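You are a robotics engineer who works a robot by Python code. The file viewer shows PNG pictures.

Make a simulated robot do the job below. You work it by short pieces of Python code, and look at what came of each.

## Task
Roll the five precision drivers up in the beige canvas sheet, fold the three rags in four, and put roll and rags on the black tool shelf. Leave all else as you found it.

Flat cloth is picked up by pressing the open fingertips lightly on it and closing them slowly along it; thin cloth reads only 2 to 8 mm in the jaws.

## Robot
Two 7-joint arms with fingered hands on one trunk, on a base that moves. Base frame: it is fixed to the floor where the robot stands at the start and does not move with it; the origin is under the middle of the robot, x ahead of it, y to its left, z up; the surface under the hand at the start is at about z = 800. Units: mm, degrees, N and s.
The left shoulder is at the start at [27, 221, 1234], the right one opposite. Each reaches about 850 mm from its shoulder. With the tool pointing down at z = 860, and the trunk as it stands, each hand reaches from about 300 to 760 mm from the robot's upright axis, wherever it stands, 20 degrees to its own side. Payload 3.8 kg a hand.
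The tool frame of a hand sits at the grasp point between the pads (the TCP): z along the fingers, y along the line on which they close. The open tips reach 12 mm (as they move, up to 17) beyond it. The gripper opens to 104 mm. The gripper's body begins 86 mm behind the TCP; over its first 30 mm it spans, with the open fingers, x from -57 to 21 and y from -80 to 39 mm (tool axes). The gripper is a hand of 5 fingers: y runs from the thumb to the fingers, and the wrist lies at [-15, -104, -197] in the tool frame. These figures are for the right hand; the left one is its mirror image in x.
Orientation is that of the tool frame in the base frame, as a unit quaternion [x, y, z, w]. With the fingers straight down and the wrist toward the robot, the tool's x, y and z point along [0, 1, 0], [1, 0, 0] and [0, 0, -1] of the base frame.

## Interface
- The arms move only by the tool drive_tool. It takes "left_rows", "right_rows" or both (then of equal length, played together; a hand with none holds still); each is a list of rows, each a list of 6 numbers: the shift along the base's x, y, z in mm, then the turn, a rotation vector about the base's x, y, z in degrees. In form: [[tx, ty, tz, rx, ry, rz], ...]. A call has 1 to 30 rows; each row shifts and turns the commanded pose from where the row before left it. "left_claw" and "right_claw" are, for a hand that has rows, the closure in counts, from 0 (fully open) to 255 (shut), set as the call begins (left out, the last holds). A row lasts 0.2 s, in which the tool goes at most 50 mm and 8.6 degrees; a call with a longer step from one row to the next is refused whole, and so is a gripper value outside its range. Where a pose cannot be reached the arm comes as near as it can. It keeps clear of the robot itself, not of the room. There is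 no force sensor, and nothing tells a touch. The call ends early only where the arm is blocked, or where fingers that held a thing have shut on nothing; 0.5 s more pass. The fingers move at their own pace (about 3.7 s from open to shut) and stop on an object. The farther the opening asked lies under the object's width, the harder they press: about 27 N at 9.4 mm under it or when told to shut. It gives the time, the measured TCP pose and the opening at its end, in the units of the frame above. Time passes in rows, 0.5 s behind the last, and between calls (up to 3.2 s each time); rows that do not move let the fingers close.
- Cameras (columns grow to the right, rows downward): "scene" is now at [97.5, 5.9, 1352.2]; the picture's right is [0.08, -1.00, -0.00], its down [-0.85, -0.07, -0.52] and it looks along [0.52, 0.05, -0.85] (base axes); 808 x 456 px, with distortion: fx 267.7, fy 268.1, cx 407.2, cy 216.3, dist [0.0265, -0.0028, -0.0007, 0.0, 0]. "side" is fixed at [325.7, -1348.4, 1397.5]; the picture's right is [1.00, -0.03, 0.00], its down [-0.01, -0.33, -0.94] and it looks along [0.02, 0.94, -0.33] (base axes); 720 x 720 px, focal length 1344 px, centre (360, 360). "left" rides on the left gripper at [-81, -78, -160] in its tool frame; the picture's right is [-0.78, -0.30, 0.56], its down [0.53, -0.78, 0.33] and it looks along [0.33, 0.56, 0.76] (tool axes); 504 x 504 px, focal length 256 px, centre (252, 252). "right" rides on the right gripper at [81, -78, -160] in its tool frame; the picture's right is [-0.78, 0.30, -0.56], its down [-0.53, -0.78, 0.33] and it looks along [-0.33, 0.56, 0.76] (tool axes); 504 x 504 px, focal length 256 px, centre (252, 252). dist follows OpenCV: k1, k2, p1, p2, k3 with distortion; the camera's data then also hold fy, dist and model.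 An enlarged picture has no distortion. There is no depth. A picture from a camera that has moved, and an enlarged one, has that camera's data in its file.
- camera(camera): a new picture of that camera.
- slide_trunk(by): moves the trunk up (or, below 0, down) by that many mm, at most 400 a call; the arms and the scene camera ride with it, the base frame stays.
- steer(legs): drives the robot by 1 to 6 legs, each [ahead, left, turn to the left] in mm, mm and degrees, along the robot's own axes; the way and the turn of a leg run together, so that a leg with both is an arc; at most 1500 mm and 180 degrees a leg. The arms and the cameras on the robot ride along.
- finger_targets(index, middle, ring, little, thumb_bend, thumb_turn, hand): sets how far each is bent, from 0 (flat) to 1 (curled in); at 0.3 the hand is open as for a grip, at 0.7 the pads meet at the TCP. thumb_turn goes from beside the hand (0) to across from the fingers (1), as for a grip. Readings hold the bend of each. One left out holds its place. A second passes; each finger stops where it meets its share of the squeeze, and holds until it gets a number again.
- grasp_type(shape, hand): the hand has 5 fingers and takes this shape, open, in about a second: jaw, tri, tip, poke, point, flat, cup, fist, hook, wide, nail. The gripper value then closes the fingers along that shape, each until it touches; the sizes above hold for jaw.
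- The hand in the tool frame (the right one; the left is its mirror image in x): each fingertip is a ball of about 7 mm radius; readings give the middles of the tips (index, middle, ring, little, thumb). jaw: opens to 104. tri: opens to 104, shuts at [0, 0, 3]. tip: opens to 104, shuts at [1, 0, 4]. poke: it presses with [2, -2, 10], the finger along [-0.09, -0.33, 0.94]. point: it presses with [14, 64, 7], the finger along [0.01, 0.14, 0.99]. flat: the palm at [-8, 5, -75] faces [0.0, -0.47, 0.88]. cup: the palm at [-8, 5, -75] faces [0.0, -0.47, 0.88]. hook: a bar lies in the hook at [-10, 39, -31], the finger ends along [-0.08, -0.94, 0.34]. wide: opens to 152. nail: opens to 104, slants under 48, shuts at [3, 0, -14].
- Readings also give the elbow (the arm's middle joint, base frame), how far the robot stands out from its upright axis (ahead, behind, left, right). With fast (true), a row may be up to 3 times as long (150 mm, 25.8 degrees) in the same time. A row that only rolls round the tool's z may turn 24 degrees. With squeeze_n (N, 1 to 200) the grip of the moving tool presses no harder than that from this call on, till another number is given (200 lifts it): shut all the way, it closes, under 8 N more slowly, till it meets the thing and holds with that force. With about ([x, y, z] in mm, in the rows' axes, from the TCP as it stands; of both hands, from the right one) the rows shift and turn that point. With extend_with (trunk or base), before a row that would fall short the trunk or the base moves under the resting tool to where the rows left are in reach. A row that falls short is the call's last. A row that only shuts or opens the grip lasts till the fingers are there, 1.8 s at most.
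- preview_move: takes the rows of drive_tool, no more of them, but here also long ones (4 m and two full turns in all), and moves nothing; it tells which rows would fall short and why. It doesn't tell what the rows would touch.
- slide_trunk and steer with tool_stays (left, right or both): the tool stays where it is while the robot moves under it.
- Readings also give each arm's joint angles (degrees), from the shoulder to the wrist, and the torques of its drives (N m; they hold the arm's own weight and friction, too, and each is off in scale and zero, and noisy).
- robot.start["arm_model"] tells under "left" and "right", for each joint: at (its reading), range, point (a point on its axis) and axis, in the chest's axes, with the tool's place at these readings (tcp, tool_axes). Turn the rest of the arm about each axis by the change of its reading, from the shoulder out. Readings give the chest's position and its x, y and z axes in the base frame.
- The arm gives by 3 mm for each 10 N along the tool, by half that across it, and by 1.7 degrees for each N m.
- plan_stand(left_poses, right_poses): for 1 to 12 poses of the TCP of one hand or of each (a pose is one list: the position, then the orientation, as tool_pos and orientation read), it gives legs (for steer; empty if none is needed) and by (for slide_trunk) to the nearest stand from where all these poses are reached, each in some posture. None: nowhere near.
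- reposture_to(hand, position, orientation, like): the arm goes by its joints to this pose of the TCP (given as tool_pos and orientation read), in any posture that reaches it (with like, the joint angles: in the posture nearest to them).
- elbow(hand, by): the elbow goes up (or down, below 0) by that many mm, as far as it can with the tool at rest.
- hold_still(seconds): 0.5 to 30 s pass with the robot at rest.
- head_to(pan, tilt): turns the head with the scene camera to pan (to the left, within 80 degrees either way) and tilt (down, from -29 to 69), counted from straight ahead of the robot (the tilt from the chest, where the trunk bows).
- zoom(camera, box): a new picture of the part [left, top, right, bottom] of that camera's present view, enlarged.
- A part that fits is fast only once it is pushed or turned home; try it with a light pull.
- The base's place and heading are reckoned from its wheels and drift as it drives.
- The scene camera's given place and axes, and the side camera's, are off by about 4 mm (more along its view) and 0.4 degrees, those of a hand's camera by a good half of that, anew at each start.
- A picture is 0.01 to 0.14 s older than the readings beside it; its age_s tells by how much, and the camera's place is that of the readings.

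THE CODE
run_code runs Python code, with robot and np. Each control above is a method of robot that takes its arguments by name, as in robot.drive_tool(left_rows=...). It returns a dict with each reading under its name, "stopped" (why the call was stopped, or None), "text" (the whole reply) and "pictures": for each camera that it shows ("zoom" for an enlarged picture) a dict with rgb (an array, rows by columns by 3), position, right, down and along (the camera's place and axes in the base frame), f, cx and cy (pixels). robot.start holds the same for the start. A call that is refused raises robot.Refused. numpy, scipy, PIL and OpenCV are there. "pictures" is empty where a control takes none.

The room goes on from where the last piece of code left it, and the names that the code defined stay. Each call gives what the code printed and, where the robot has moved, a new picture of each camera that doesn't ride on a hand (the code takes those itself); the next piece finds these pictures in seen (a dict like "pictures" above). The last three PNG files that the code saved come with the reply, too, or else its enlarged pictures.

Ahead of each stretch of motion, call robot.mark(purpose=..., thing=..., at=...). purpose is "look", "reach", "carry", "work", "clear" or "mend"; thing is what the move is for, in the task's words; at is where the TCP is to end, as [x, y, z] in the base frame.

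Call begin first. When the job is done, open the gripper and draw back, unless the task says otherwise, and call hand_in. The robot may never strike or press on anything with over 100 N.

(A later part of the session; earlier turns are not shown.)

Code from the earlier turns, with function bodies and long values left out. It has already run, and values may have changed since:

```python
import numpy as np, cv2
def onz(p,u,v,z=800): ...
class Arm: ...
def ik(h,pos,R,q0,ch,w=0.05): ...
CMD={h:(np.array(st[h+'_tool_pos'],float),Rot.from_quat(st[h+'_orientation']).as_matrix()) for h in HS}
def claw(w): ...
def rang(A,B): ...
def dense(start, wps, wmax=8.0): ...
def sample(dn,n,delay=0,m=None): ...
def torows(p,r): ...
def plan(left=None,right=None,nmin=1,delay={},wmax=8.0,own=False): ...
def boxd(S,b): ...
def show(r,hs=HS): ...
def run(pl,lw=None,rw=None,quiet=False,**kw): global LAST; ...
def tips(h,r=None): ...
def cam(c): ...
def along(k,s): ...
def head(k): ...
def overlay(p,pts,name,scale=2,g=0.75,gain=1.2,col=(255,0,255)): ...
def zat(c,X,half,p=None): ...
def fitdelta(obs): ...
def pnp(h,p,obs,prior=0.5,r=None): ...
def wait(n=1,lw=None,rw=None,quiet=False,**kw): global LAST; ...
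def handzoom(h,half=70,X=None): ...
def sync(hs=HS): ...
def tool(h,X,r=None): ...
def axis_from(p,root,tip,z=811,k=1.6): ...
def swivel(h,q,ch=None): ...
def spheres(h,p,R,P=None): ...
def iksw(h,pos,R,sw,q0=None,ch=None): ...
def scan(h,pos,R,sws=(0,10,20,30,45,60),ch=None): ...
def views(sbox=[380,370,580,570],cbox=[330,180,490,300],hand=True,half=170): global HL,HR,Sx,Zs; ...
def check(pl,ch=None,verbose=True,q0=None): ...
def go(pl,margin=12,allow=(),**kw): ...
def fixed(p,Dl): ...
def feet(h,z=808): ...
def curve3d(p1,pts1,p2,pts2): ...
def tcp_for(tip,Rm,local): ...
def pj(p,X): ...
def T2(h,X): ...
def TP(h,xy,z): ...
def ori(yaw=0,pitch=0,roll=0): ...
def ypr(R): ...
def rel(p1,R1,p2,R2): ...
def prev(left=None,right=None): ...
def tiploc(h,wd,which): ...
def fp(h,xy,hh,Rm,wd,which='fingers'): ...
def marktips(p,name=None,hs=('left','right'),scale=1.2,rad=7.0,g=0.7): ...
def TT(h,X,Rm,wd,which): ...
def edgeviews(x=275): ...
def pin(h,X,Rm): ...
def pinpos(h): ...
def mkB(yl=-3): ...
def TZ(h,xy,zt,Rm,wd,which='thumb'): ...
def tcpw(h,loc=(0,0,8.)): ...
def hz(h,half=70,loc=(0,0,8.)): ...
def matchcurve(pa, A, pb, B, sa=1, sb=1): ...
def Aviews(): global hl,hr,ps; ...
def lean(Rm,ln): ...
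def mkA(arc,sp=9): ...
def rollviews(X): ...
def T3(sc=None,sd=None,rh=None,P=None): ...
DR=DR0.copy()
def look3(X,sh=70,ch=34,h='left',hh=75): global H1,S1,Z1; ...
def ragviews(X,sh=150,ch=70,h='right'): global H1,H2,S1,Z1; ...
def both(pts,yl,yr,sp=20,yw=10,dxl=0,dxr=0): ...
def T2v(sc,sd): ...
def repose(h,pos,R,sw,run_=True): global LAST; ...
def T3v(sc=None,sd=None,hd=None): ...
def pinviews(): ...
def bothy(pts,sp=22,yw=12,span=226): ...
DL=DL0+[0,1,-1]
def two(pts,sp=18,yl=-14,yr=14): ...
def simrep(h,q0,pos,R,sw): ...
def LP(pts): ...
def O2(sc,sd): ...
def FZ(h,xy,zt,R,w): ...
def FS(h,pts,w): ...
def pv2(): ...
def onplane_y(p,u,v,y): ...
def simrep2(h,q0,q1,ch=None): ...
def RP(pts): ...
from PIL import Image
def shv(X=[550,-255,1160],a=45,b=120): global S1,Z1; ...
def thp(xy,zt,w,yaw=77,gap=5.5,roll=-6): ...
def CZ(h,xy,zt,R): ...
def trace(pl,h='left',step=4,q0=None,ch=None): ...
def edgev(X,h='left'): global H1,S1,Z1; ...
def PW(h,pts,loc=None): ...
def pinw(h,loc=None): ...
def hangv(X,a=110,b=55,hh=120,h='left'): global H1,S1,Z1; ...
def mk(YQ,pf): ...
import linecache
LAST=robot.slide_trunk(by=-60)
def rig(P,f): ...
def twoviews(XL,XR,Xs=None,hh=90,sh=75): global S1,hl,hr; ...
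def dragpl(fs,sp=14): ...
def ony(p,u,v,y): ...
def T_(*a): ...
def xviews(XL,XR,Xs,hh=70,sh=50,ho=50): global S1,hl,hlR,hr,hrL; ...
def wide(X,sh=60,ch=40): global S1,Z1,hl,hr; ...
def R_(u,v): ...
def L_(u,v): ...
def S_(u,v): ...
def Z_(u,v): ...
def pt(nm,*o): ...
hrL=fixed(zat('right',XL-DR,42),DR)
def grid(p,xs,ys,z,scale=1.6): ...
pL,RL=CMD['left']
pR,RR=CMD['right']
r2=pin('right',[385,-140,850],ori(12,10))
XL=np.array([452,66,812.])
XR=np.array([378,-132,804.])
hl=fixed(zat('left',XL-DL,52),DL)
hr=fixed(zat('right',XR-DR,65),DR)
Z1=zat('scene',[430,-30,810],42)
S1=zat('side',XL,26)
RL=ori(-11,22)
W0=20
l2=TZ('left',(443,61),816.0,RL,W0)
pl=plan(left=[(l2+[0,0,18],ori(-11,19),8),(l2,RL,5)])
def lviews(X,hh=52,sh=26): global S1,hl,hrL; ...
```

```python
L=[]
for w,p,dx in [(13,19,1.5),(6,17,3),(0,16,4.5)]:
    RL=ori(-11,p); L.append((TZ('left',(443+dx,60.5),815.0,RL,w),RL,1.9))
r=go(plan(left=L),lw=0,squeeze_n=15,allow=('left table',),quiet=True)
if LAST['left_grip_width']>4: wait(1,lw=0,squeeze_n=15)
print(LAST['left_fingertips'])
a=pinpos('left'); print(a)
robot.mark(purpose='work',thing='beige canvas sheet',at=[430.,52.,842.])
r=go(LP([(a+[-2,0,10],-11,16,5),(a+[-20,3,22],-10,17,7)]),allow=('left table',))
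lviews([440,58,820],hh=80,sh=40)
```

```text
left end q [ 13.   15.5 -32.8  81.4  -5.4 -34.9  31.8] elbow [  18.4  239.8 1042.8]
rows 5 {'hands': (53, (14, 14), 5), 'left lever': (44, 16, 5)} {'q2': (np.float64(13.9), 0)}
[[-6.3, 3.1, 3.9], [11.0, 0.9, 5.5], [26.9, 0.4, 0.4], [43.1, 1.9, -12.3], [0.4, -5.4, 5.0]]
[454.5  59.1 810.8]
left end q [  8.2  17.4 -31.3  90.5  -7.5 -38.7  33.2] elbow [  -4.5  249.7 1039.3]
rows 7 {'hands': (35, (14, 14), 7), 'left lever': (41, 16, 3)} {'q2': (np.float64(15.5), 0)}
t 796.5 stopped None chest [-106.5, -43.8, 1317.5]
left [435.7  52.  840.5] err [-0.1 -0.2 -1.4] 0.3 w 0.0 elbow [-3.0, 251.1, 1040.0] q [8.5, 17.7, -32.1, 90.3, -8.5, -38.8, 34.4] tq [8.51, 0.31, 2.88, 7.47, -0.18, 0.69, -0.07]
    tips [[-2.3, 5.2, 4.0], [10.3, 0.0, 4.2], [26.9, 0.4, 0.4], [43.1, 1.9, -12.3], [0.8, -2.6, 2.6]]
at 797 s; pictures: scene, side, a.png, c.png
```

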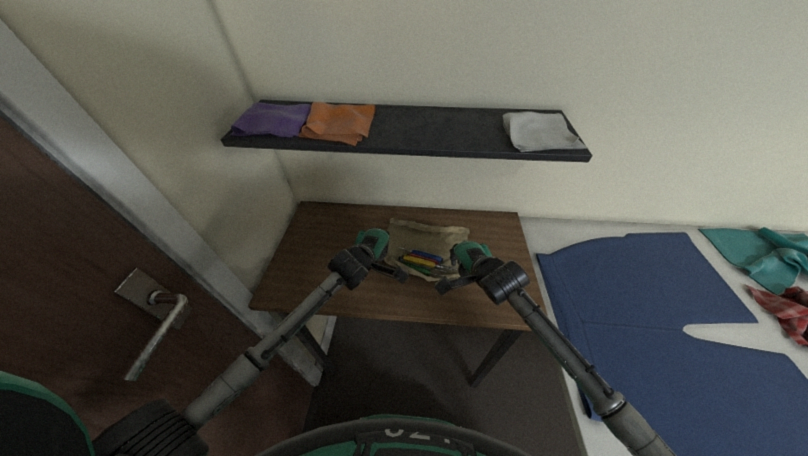

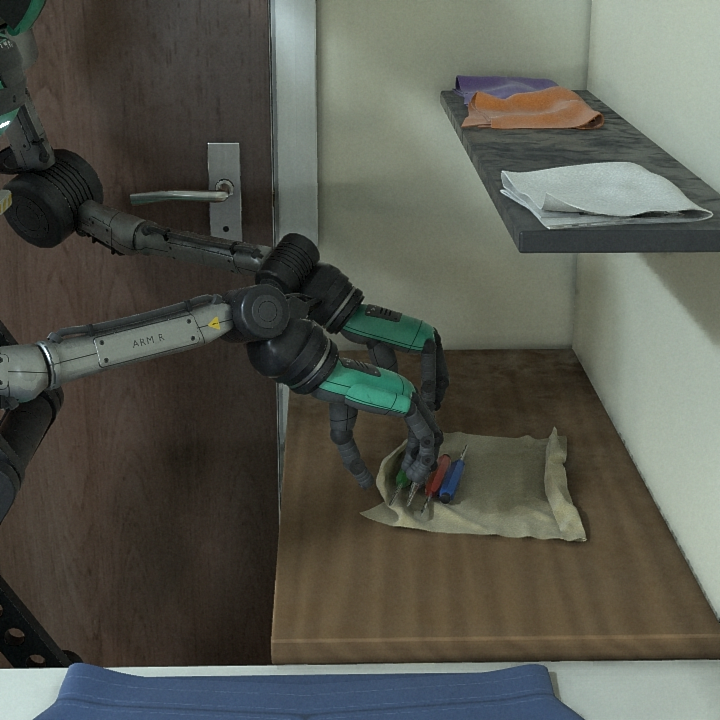

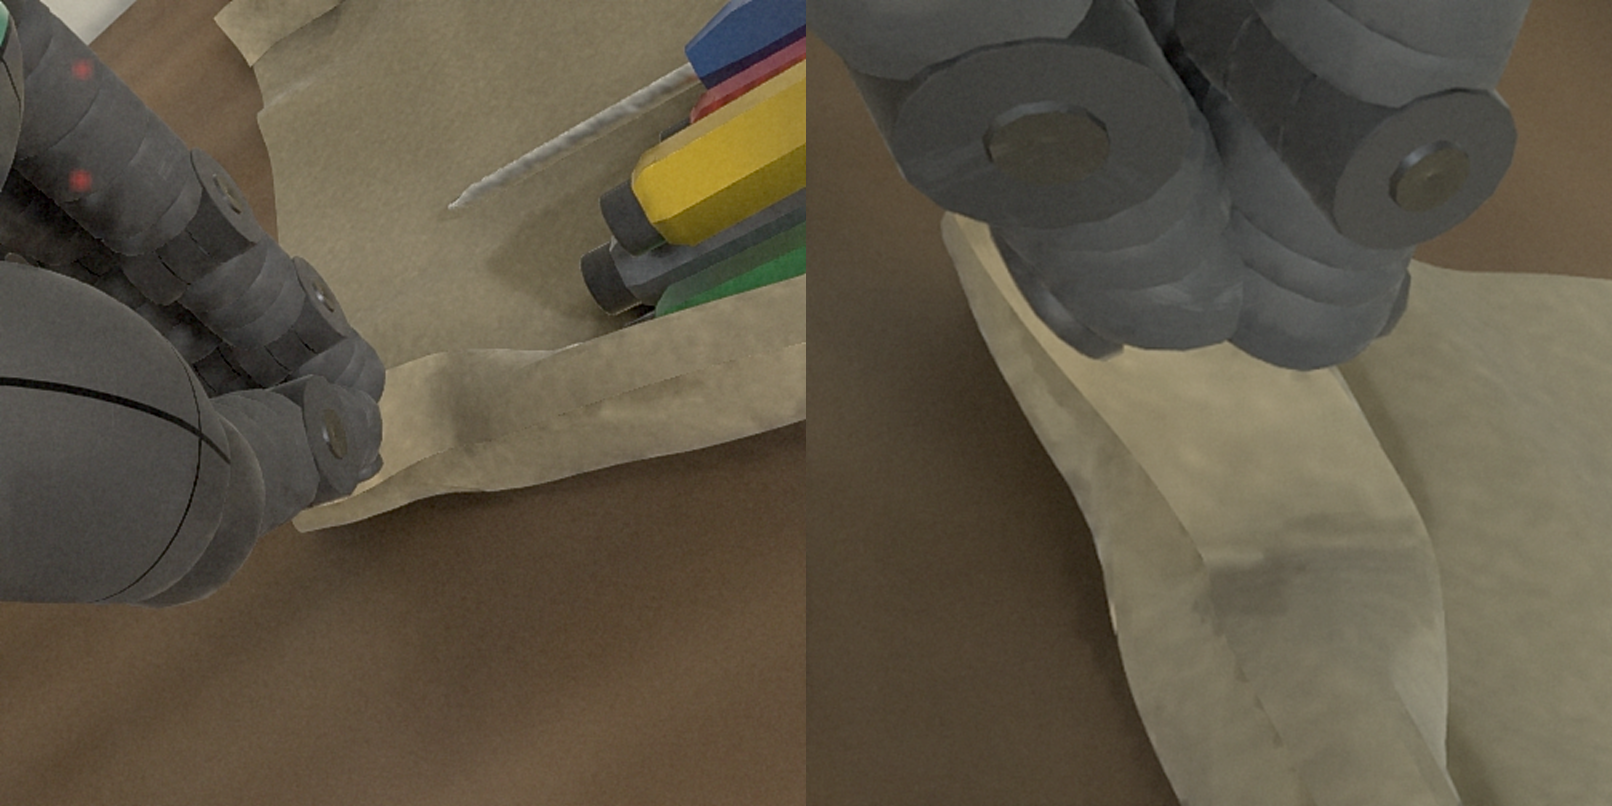

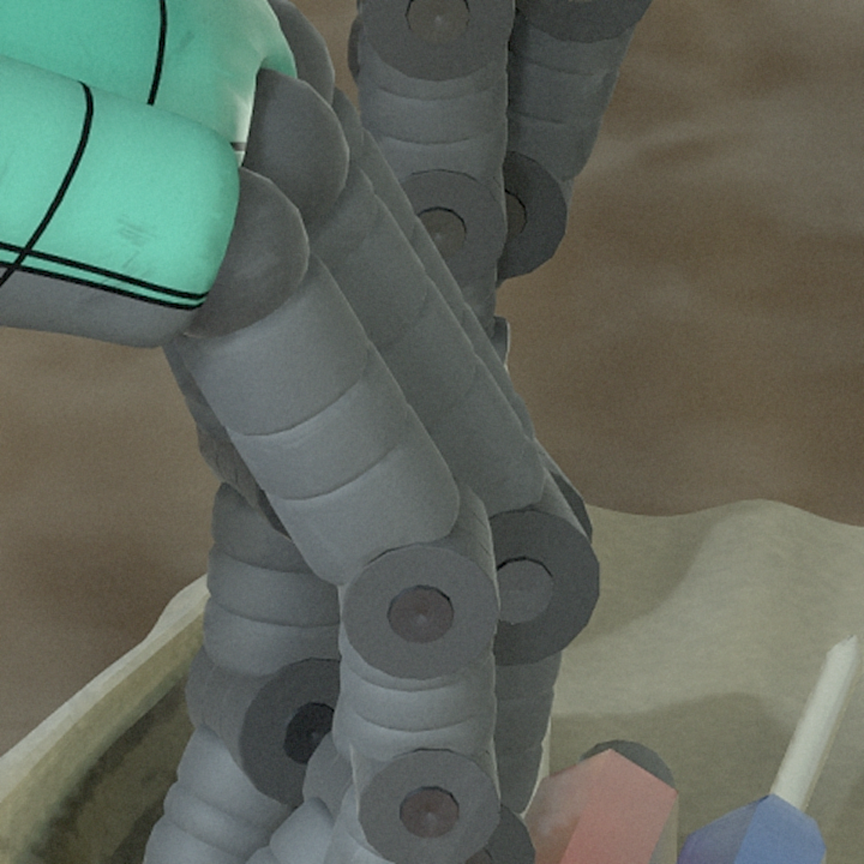

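```python
robot.mark(purpose='work',thing='beige canvas sheet',at=[372.,68.,828.])
r=go(LP([((412,70,840),-9,17,9),((390,77,828),-7,17,9),((372,78,819),-6,17,7)]),allow=('left table',))
wide([420,-40,808],sh=75,ch=52)
```

```text
left end q [ -4.6  18.8 -28.5 100.4 -17.9 -39.5  40.3] elbow [ -66.5  257.8 1034.9]
rows 10 {'hands': (32, (14, 14), 3), 'left lever': (42, 16, 1)} {'q2': (np.float64(18.0), 0)}
t 799.2 stopped None chest [-106.4, -44.1, 1317.4]
left [373.   67.4 826.6] err [-0.3 -0.6 -1.5] 0.3 w 0.0 elbow [-68.1, 255.0, 1033.8] q [-4.9, 18.1, -28.2, 100.2, -18.6, -39.1, 40.1] tq [5.79, 1.13, 2.0, 7.35, -0.23, 0.59, -0.07]
    tips [[-2.3, 5.2, 4.0], [10.3, 0.0, 4.2], [26.9, 0.4, 0.4], [43.1, 1.9, -12.3], [2.6, -3.1, 3.3]]
at 799 s; pictures: scene, side, a.png, b.png, c.png
```

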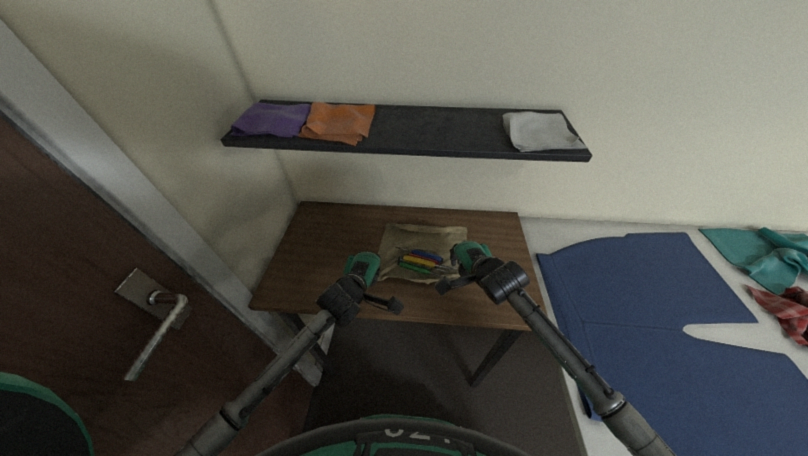

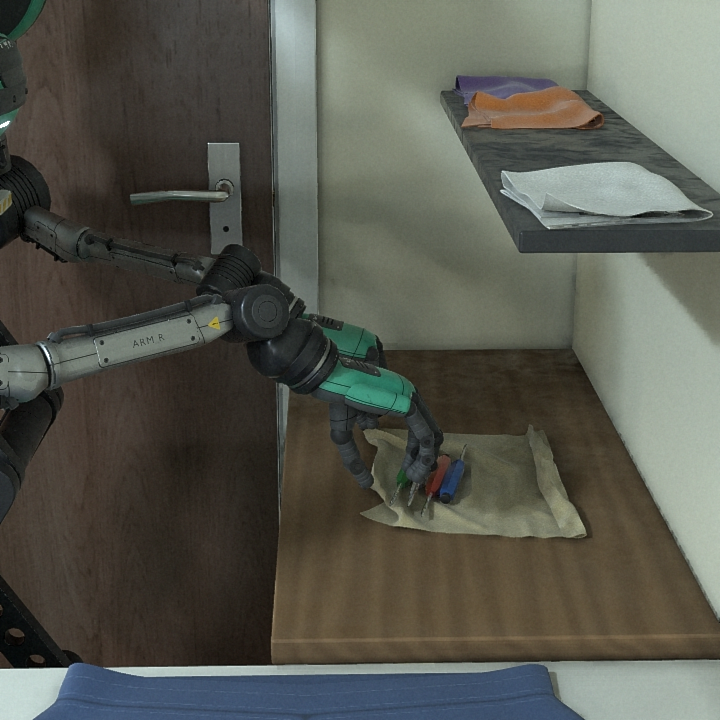

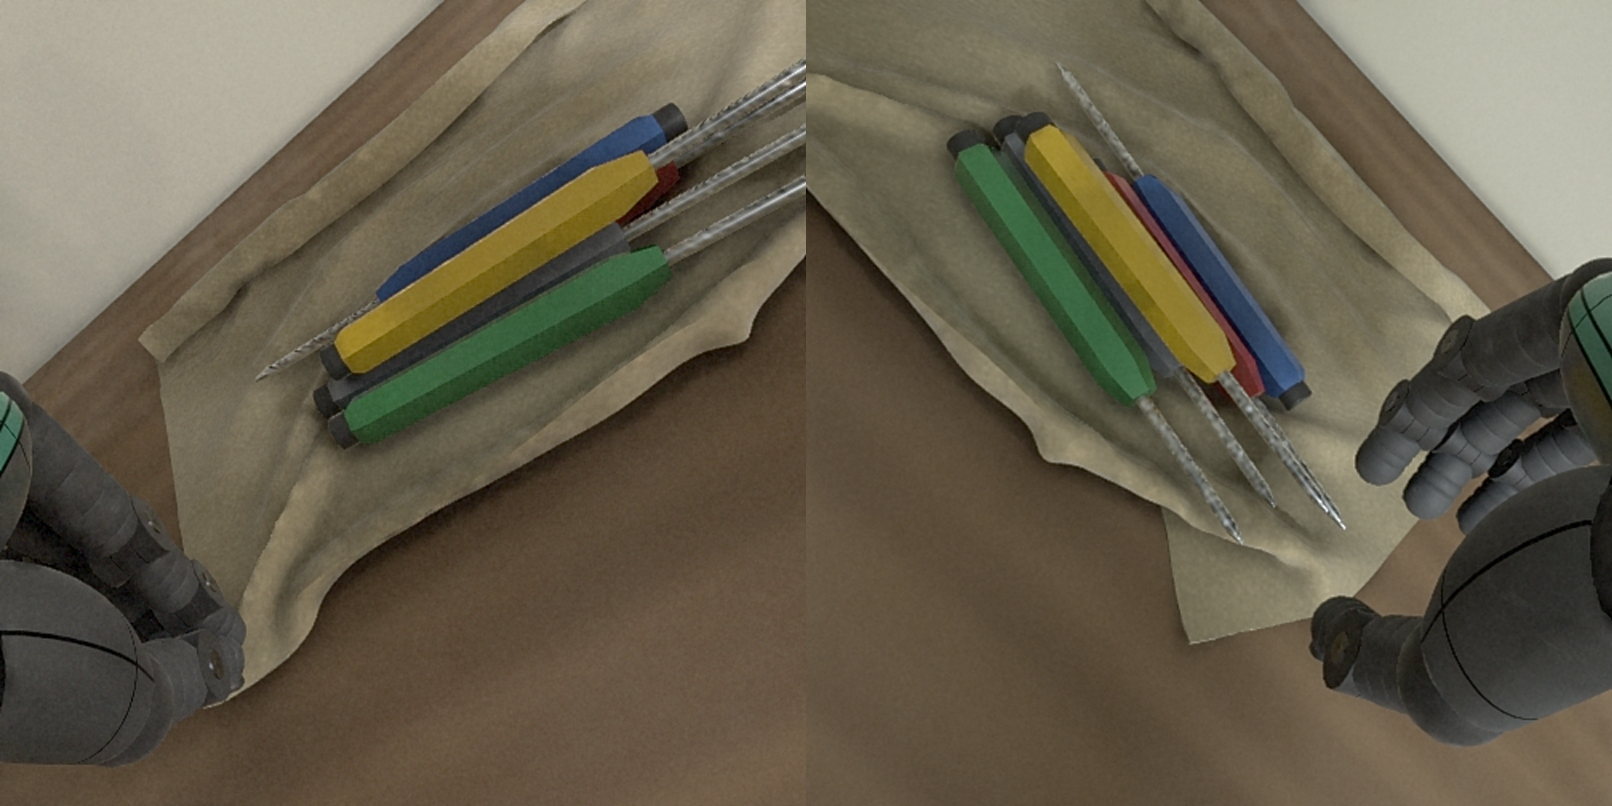

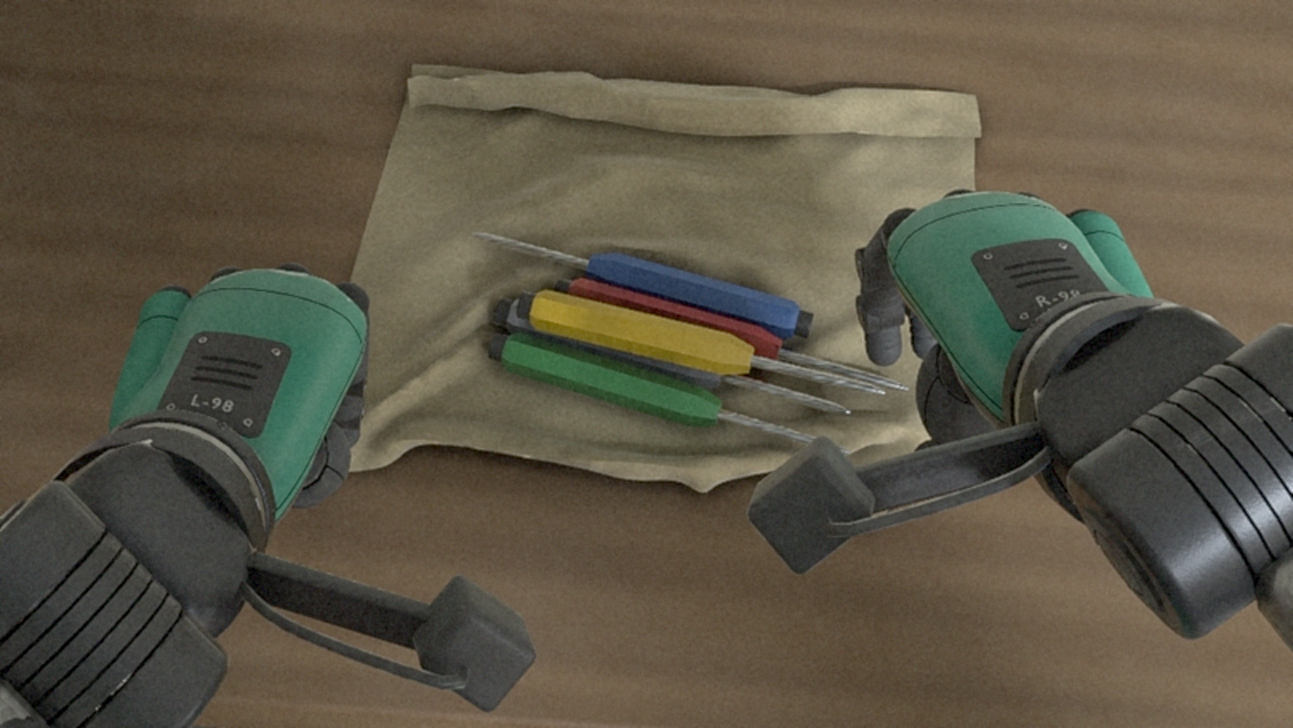

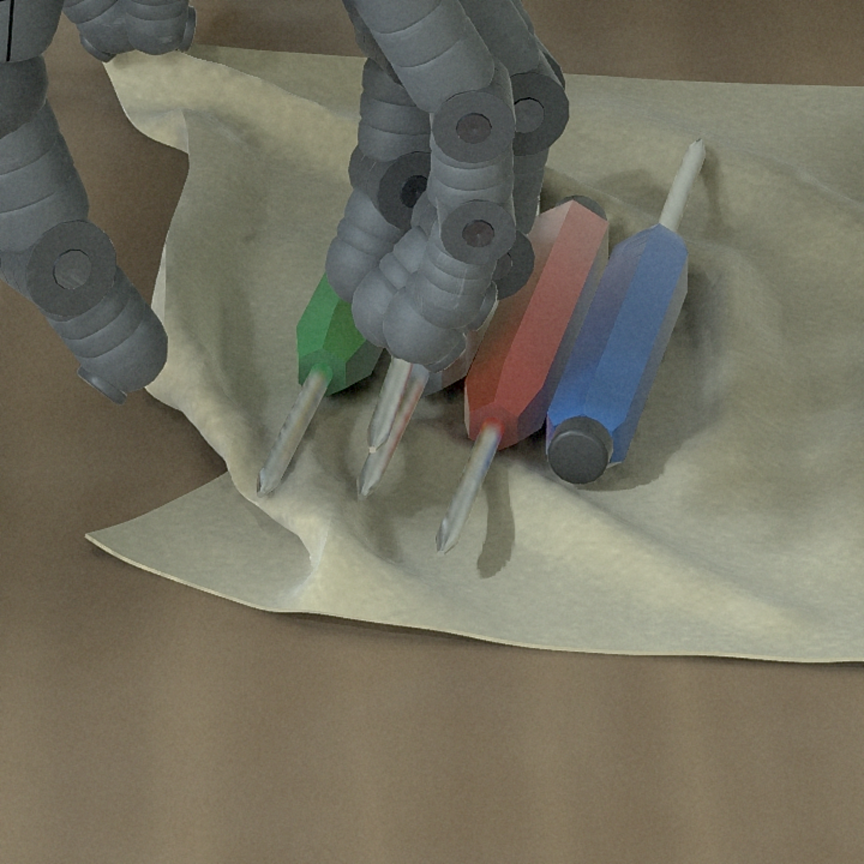

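```python
for nm,uv,z in [('far L fold',(413,66),803),('far L hem corner',(408,105),812),('far R fold',(976,95),805),('far R hem corner',(981,137),803),('hem mid',(700,135),808),('fold mid',(700,87),805),('near mid',(560,466),806),('near knob',(705,492),808),('near L',(415,447),808),('green cap',(490,347),806),('green neck',(718,412),806),('blue cap',(810,324),806),('blue tip',(475,235),806),('red tip',(905,387),806),('Lside',(352,275),801)]:
    print(nm,onz(Z1,uv[0]/1.6,uv[1]/1.6,z).round())
# earlier measurements of the flat sheet
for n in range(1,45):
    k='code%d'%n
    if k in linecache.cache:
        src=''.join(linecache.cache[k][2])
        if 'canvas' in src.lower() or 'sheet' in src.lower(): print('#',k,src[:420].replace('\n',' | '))
```

```text
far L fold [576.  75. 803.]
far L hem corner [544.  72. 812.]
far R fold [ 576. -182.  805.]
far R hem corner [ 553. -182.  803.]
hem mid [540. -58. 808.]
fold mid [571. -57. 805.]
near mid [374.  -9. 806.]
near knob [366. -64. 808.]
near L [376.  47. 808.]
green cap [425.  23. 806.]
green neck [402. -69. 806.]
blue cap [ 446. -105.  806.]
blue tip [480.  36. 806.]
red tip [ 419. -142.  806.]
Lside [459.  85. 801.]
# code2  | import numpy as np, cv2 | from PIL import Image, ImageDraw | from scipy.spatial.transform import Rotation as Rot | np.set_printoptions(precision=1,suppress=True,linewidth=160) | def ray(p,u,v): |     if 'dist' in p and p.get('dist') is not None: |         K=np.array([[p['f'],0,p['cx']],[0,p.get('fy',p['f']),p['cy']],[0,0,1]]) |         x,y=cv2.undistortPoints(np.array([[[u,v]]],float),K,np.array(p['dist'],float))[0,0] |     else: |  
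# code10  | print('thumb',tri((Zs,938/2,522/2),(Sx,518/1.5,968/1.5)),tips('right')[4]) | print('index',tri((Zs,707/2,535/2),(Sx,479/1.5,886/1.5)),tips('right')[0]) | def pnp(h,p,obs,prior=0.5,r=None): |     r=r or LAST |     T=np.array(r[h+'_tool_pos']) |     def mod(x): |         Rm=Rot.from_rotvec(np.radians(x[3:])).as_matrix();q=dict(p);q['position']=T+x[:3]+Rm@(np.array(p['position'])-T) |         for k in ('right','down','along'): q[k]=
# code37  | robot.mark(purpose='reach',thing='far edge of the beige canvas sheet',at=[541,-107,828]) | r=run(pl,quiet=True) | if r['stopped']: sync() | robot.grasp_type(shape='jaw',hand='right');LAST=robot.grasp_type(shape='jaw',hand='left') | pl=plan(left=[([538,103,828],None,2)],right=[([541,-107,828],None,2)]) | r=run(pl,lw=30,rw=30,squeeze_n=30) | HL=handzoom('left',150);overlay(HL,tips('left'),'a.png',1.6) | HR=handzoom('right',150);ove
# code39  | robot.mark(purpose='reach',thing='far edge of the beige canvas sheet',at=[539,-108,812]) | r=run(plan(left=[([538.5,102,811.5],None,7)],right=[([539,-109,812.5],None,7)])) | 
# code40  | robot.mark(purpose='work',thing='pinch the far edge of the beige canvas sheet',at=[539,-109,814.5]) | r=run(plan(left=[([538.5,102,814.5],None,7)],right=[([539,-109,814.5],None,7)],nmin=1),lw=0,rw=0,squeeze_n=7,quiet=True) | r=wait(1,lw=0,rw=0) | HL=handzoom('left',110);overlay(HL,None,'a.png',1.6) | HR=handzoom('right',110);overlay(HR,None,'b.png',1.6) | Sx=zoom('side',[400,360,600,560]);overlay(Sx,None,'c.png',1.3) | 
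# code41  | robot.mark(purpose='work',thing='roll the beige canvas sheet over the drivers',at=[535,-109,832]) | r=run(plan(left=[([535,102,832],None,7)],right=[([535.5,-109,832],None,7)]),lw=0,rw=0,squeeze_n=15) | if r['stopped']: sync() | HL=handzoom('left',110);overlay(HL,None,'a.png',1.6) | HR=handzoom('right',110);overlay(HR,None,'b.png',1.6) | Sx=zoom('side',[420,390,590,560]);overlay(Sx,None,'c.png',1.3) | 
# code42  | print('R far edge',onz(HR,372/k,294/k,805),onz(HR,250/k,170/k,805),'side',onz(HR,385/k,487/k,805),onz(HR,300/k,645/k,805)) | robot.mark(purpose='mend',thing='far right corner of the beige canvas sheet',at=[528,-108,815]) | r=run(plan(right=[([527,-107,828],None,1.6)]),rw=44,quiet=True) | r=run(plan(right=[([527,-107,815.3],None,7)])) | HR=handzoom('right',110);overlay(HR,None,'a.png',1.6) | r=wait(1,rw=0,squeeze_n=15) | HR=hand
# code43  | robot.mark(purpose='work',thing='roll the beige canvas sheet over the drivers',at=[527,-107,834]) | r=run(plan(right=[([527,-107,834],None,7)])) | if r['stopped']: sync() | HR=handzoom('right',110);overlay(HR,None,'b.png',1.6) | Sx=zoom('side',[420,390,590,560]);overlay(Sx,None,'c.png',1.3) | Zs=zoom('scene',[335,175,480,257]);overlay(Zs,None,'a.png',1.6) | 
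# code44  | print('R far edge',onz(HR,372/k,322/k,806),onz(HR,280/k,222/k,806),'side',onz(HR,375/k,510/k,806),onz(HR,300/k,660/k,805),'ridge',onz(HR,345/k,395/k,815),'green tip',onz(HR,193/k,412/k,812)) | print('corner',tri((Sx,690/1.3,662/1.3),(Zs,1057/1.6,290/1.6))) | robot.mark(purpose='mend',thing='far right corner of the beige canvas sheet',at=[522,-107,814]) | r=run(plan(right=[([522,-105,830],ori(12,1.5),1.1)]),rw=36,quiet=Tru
at 799 s; pictures: none, as the robot has not moved
```

```python
cnt=0
for n in range(352,120,-1):
    k='code%d'%n
    if k in linecache.cache:
        src=''.join(linecache.cache[k][2])
        if "FS('right'" in src or ("FS('left'" in src and cnt<3):
            print('#',k); print(src[:800]); cnt+=1
            if cnt>9: break
```

```text
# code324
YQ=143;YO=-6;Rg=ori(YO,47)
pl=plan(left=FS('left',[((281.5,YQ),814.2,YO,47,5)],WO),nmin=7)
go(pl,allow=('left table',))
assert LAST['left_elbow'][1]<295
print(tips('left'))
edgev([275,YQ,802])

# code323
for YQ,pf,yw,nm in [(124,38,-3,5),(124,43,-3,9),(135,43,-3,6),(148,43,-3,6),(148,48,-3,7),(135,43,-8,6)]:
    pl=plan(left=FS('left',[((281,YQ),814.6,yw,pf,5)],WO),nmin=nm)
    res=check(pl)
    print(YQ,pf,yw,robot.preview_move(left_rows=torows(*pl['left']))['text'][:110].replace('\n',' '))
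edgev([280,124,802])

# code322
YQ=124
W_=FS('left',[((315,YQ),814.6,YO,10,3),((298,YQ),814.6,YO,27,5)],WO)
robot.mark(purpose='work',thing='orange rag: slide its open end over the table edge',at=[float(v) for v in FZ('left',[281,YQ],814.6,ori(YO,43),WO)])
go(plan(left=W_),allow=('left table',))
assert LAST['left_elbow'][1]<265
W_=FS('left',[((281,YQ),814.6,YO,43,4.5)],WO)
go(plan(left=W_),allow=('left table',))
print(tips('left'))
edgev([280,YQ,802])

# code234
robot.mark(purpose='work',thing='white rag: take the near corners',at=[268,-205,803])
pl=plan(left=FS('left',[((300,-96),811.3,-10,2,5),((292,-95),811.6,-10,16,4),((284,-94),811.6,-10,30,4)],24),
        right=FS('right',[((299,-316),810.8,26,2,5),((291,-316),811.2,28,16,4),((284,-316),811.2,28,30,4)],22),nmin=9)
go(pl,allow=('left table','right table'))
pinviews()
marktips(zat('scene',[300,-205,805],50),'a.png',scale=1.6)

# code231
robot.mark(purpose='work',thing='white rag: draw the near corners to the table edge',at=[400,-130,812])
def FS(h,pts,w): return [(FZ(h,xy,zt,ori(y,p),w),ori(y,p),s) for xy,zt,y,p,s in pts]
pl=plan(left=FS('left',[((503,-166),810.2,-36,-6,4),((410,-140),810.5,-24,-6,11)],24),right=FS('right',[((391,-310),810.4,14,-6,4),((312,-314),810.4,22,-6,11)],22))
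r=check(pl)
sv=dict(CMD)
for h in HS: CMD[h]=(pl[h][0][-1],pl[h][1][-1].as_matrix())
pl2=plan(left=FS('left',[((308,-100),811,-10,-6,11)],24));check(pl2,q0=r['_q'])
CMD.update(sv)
at 799 s; pictures: none, as the robot has not moved
```

```python
WO=24
W_=FS('right',[((385,-138),836,9,2,10),((385,-136),820,7,-2,7),((385,-136),811.6,7,-2,4)],WO)
robot.mark(purpose='reach',thing='beige canvas sheet',at=[float(x) for x in W_[-1][0]])
r=go(plan(right=W_),rw=WO,allow=('right table',))
hr=fixed(zat('right',np.array([378,-132,804])-DR,60),DR); marktips(hr,'a.png',hs=(),scale=1.6); print(tips('right')+DR)
marktips(zat('side',[378,-140,810],36),'c.png',hs=())
```

```text
right end q [  7.1  16.2 -31.9  94.7   0.9 -60.   29. ] elbow [ -10.6 -331.9 1036.8]
rows 9 {'hands': (22, (14, 14), 9)} {}
t 801.5 stopped None chest [-106.9, -43.9, 1317.4]
right [ 367.9 -138.2  816.9] err [0.  0.7 0.8] 0.2 w 23.6 elbow [-11.0, -331.1, 1037.0] q [6.9, 16.0, -31.7, 94.8, 0.7, -60.0, 28.9] tq [8.09, -0.44, 3.09, 5.93, -0.09, 0.52, 0.12]
    tips [[6.0, 17.6, 3.8], [-11.5, 18.3, 4.5], [-27.9, 20.6, 0.7], [-43.5, 21.8, -11.8], [-0.1, -20.4, 3.0]]
[[ 382.  -127.1  807. ]
 [ 384.8 -144.4  806.3]
 [ 389.2 -160.4  809.9]
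 [ 392.7 -175.7  822.4]
 [ 345.1 -137.8  809.1]]
at 801 s; pictures: scene, side, a.png, c.png
```

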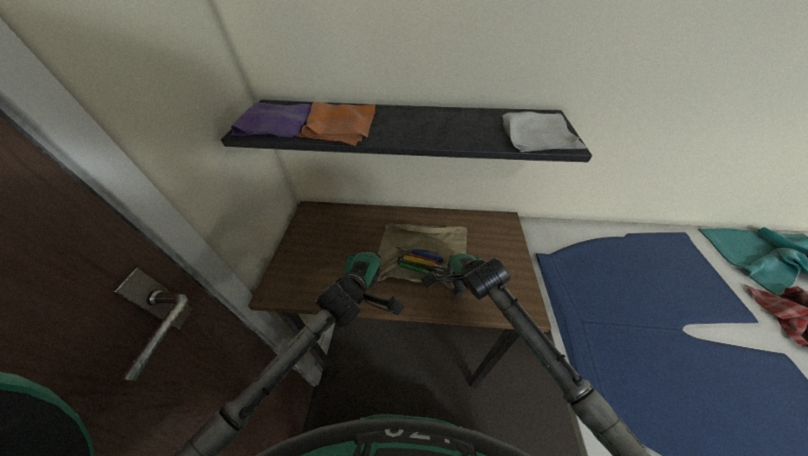

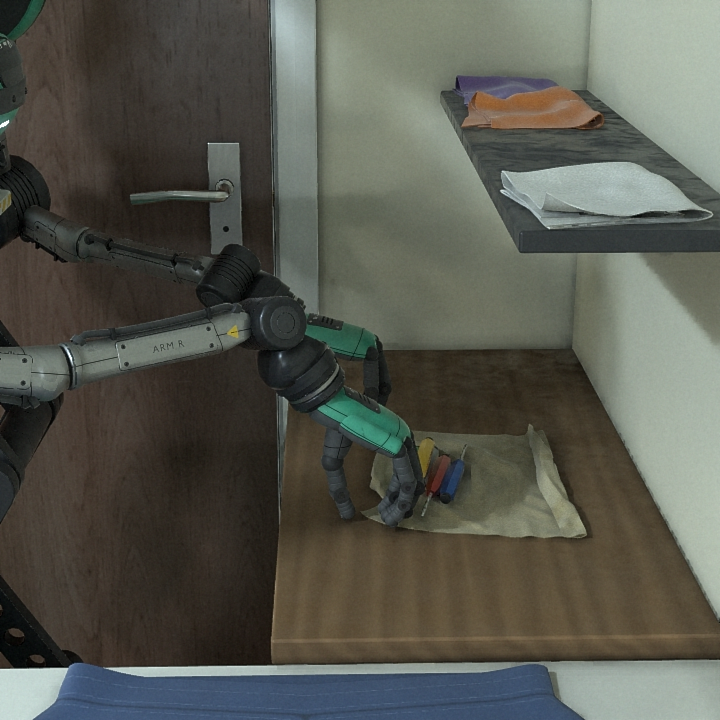

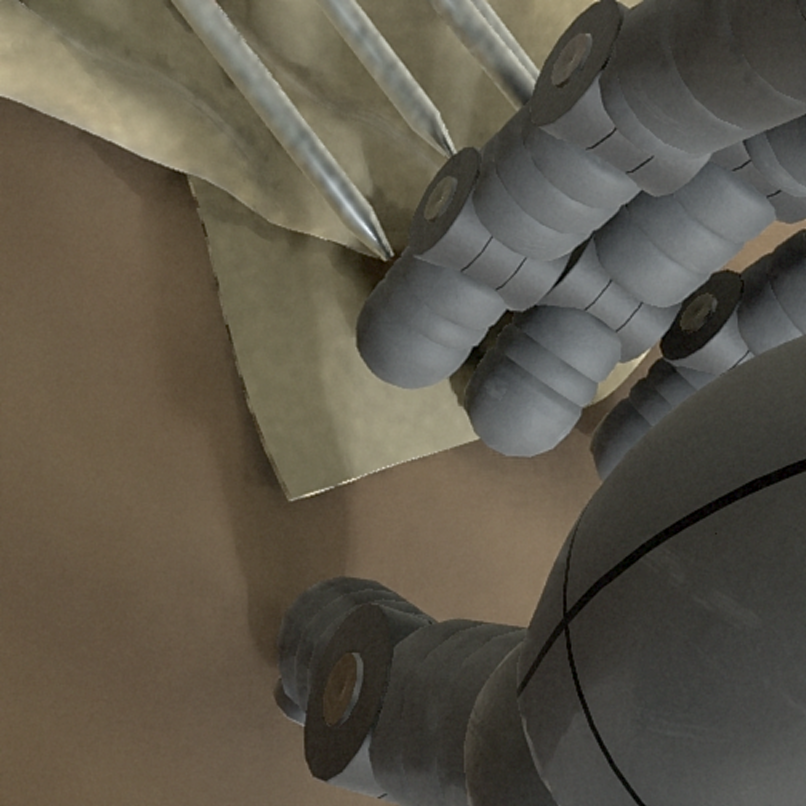

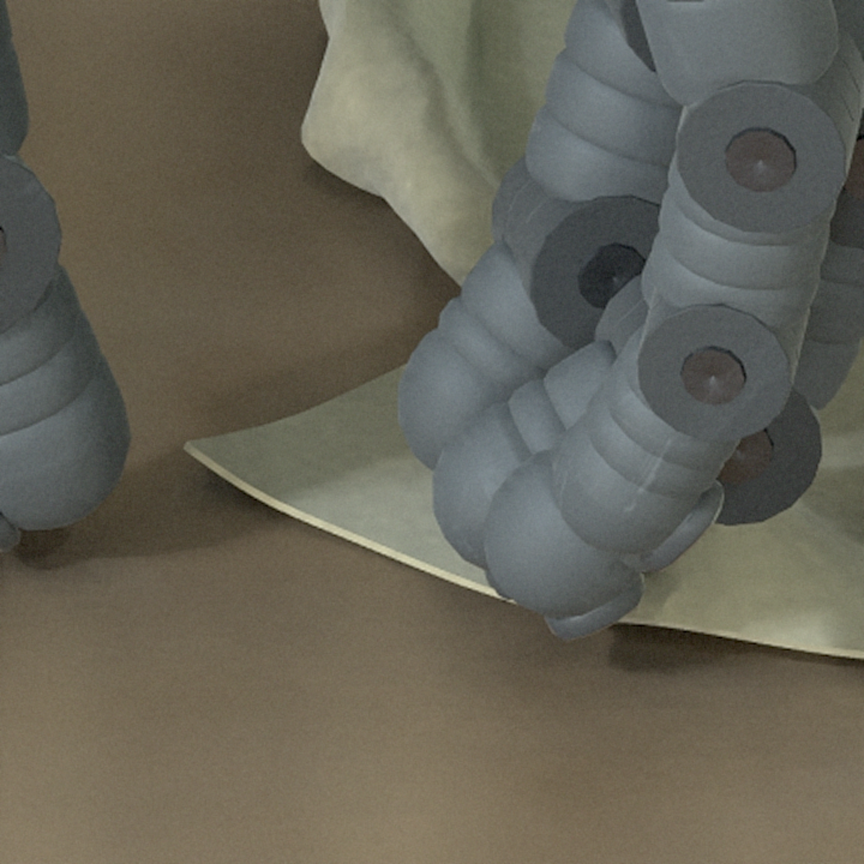

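```python
Rw=FS('right',[((362,-154),811.2,12,-2,8),((335,-159),811.2,15,-2,10),((308,-160),811.2,15,-2,10)],WO)
Lw=[(pin('left',X,ori(y,p)),ori(y,p),s) for X,y,p,s in [((364,72,818),-7,17,3),((337,68,818),-8,17,10),((310,67,818),-9,17,10)]]
robot.mark(purpose='work',thing='beige canvas sheet',at=[float(x) for x in Rw[-1][0]])
r=go(plan(left=Lw,right=Rw),allow=('left table','right table'))
wide([360,-48,808],sh=75,ch=58)
```

```text
left end q [-14.9  21.1 -28.7 109.1 -22.3 -38.1  41.1] elbow [-116.7  268.8 1042.8]
right end q [ -5.6  27.6 -30.7 109.5   5.9 -56.5  24.8] elbow [ -71.7 -387.2 1050.2]
rows 11 {'hands': (22, (14, 14), 0)} {'q2': (np.float64(18.5), 3)}
t 804.2 stopped None chest [-106.6, -43.9, 1317.0]
left [310.9  56.4 825.1] err [-0.4 -0.6 -2. ] 0.4 w 0.0 elbow [-119.0, 265.1, 1041.0] q [-15.4, 20.1, -28.3, 108.9, -23.2, -37.8, 41.0] tq [3.28, 1.28, 1.48, 7.63, -0.33, 0.74, -0.03]
    tips [[-2.3, 5.2, 4.0], [10.3, 0.0, 4.2], [26.9, 0.4, 0.4], [43.1, 1.9, -12.3], [1.0, -3.6, 3.3]]
right [ 291.5 -165.7  816.5] err [ 0.4 -0.1  0.8] 0.2 w 24.4 elbow [-70.1, -389.8, 1051.1] q [-5.2, 28.3, -31.2, 109.8, 6.2, -56.5, 25.4] tq [5.03, 1.99, 3.49, 6.36, 0.07, 0.24, 0.01]
    tips [[5.9, 19.0, 4.6], [-11.5, 18.3, 4.5], [-27.9, 20.6, 0.7], [-43.5, 21.8, -11.8], [-0.1, -20.4, 3.0]]
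at 804 s; pictures: scene, side, a.png, b.png, c.png
```

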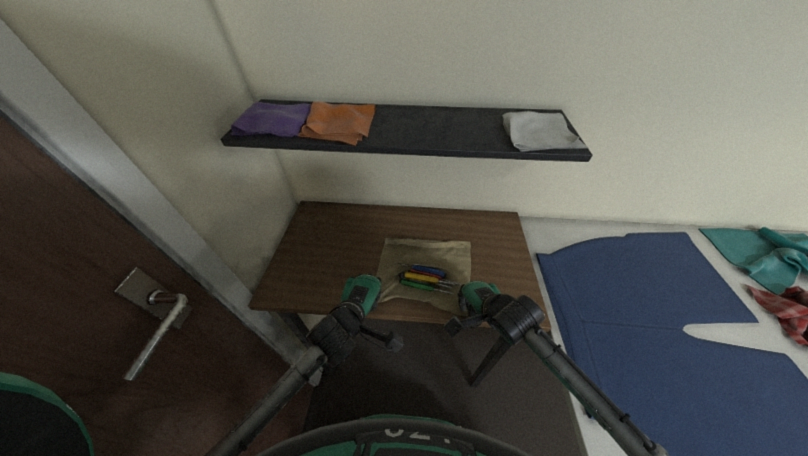

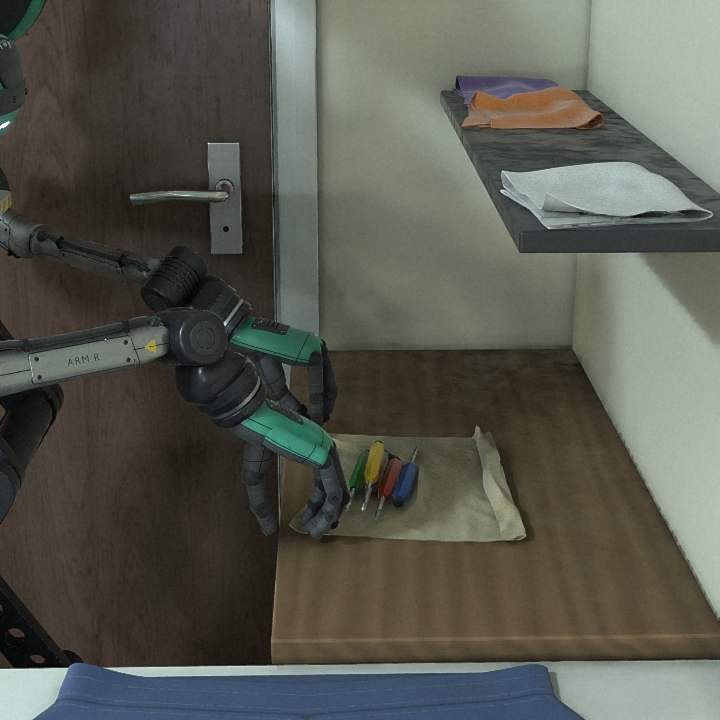

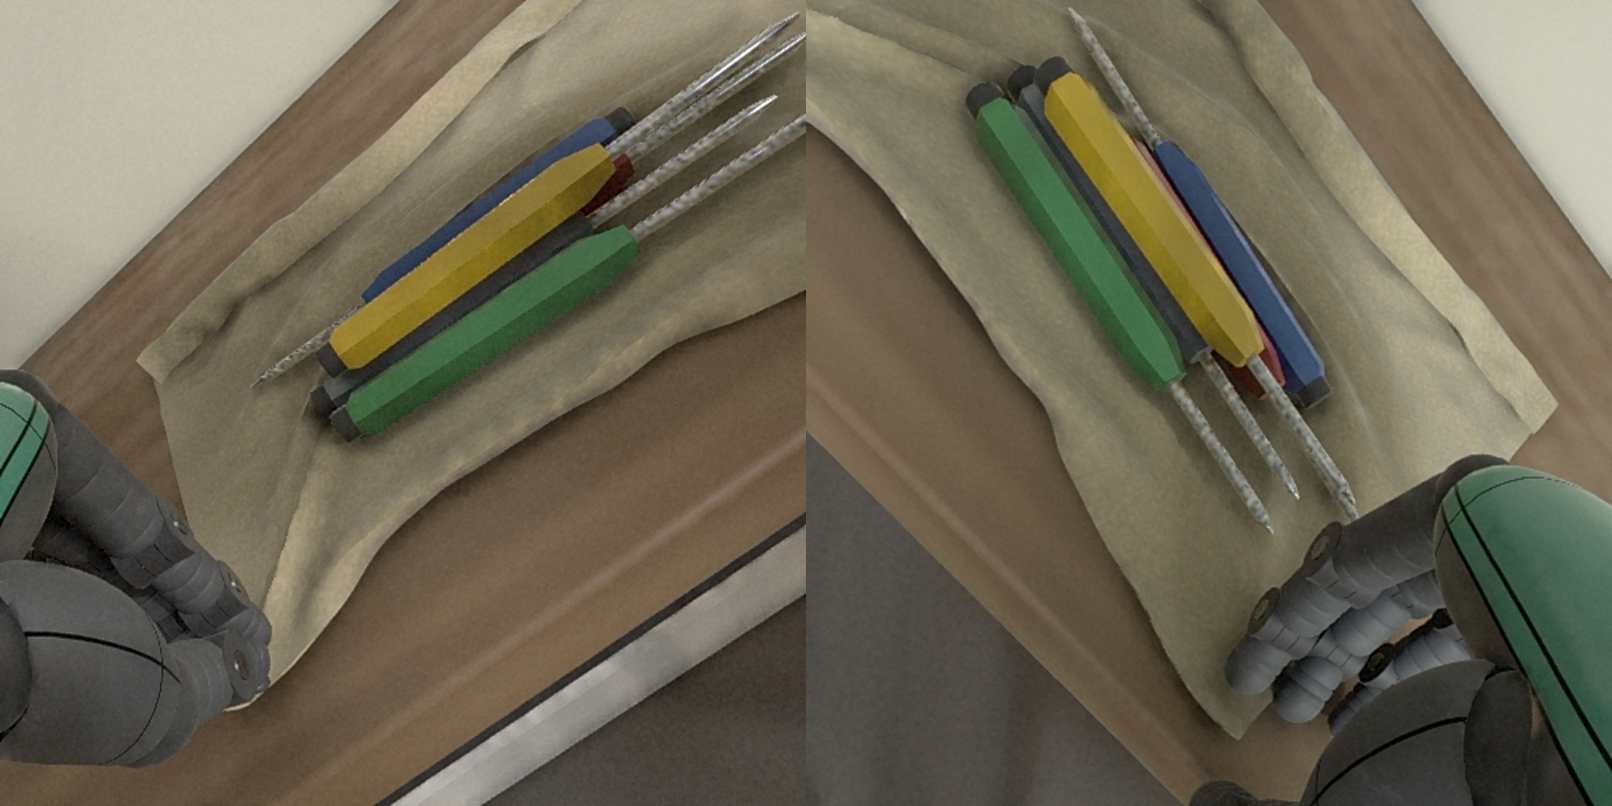

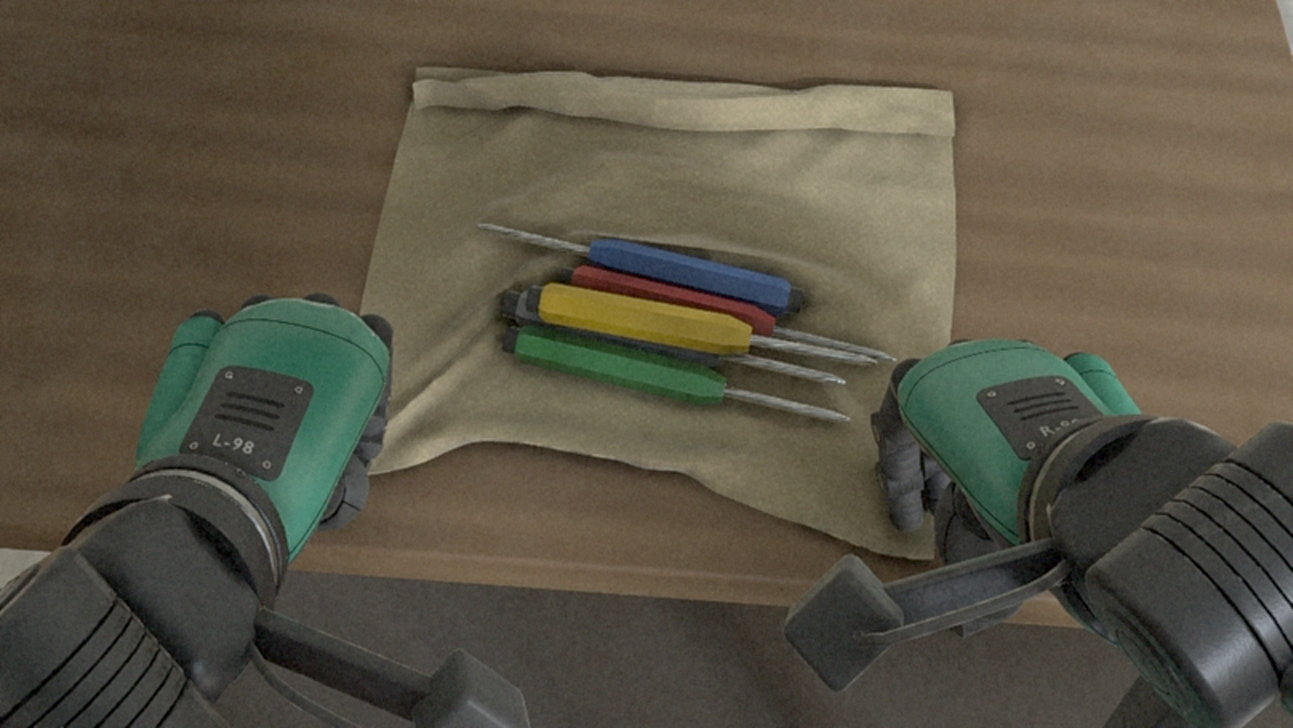

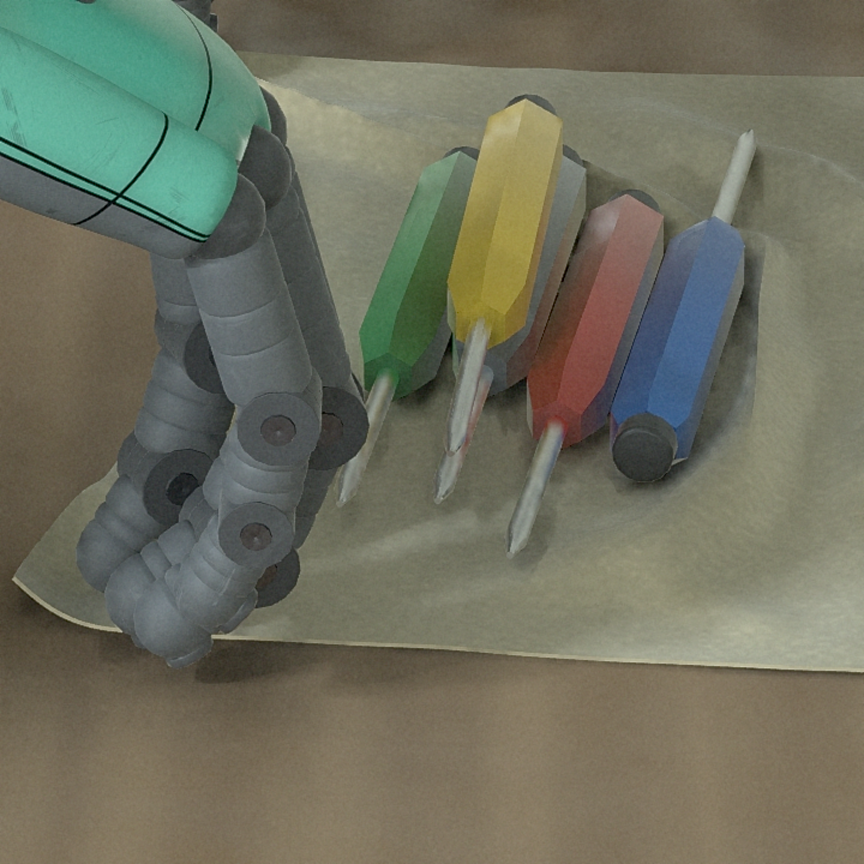

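```python
Rw=FS('right',[((295,-158),811.2,13,16,5),((282.5,-156),811.4,11,41,5)],WO)
Lw=[(pin('left',X,ori(y,p)),ori(y,p),s) for X,y,p,s in [((299,68,819),-9,20,3),((288,69,820),-9,24,3)]]
pl=plan(left=Lw,right=Rw)
r=go(pl,allow=('left table','right table'))
hr=fixed(zat('right',np.array([275,-158,802])-DR,60),DR); marktips(hr,'a.png',hs=(),scale=1.6); print(tips('right')+DR)
marktips(zat('side',[280,-160,805],36),'c.png',hs=())
```

```text
left end q [-24.8  16.9 -23.9 110.6 -36.3 -26.6  46.6] elbow [-164.1  250.5 1049.7]
right end q [-34.2  -6.1  -3.4  96.6 -34.7  17.7  24.1] elbow [-209.1 -232.3 1061.9]
rows 9 {'hands': (45, (14, 14), 2)} {'q2': (np.float64(16.9), 9)}
t 806.4 stopped None chest [-106.6, -44.1, 1317.5]
left [288.5  58.5 827. ] err [-0.3 -0.6 -2.1] 0.2 w 0.0 elbow [-162.0, 253.2, 1050.0] q [-24.4, 17.4, -24.5, 110.3, -36.9, -26.9, 47.8] tq [1.94, 0.82, 0.44, 7.34, -0.27, 0.54, -0.04]
    tips [[-2.3, 5.2, 4.0], [10.3, 0.0, 4.2], [26.9, 0.4, 0.4], [43.1, 1.9, -12.3], [1.0, -3.6, 3.3]]
right [ 266.3 -159.5  800.6] err [-1.3  0.3 -0.8] 0.2 w 24.1 elbow [-209.0, -215.9, 1065.0] q [-34.4, -9.5, -0.7, 96.4, -44.4, 20.0, 30.9] tq [1.13, -1.28, -0.16, 6.26, 0.42, 0.77, 0.06]
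    tips [[5.9, 19.0, 4.6], [-11.5, 18.3, 4.5], [-27.9, 20.6, 0.7], [-43.5, 21.8, -11.8], [-0.1, -20.4, 3.0]]
[[ 279.7 -147.4  804.1]
 [ 282.4 -164.6  803.8]
 [ 284.8 -180.8  808.2]
 [ 280.6 -197.5  818.4]
 [ 250.7 -159.2  779.4]]
at 806 s; pictures: scene, side, a.png, c.png
```

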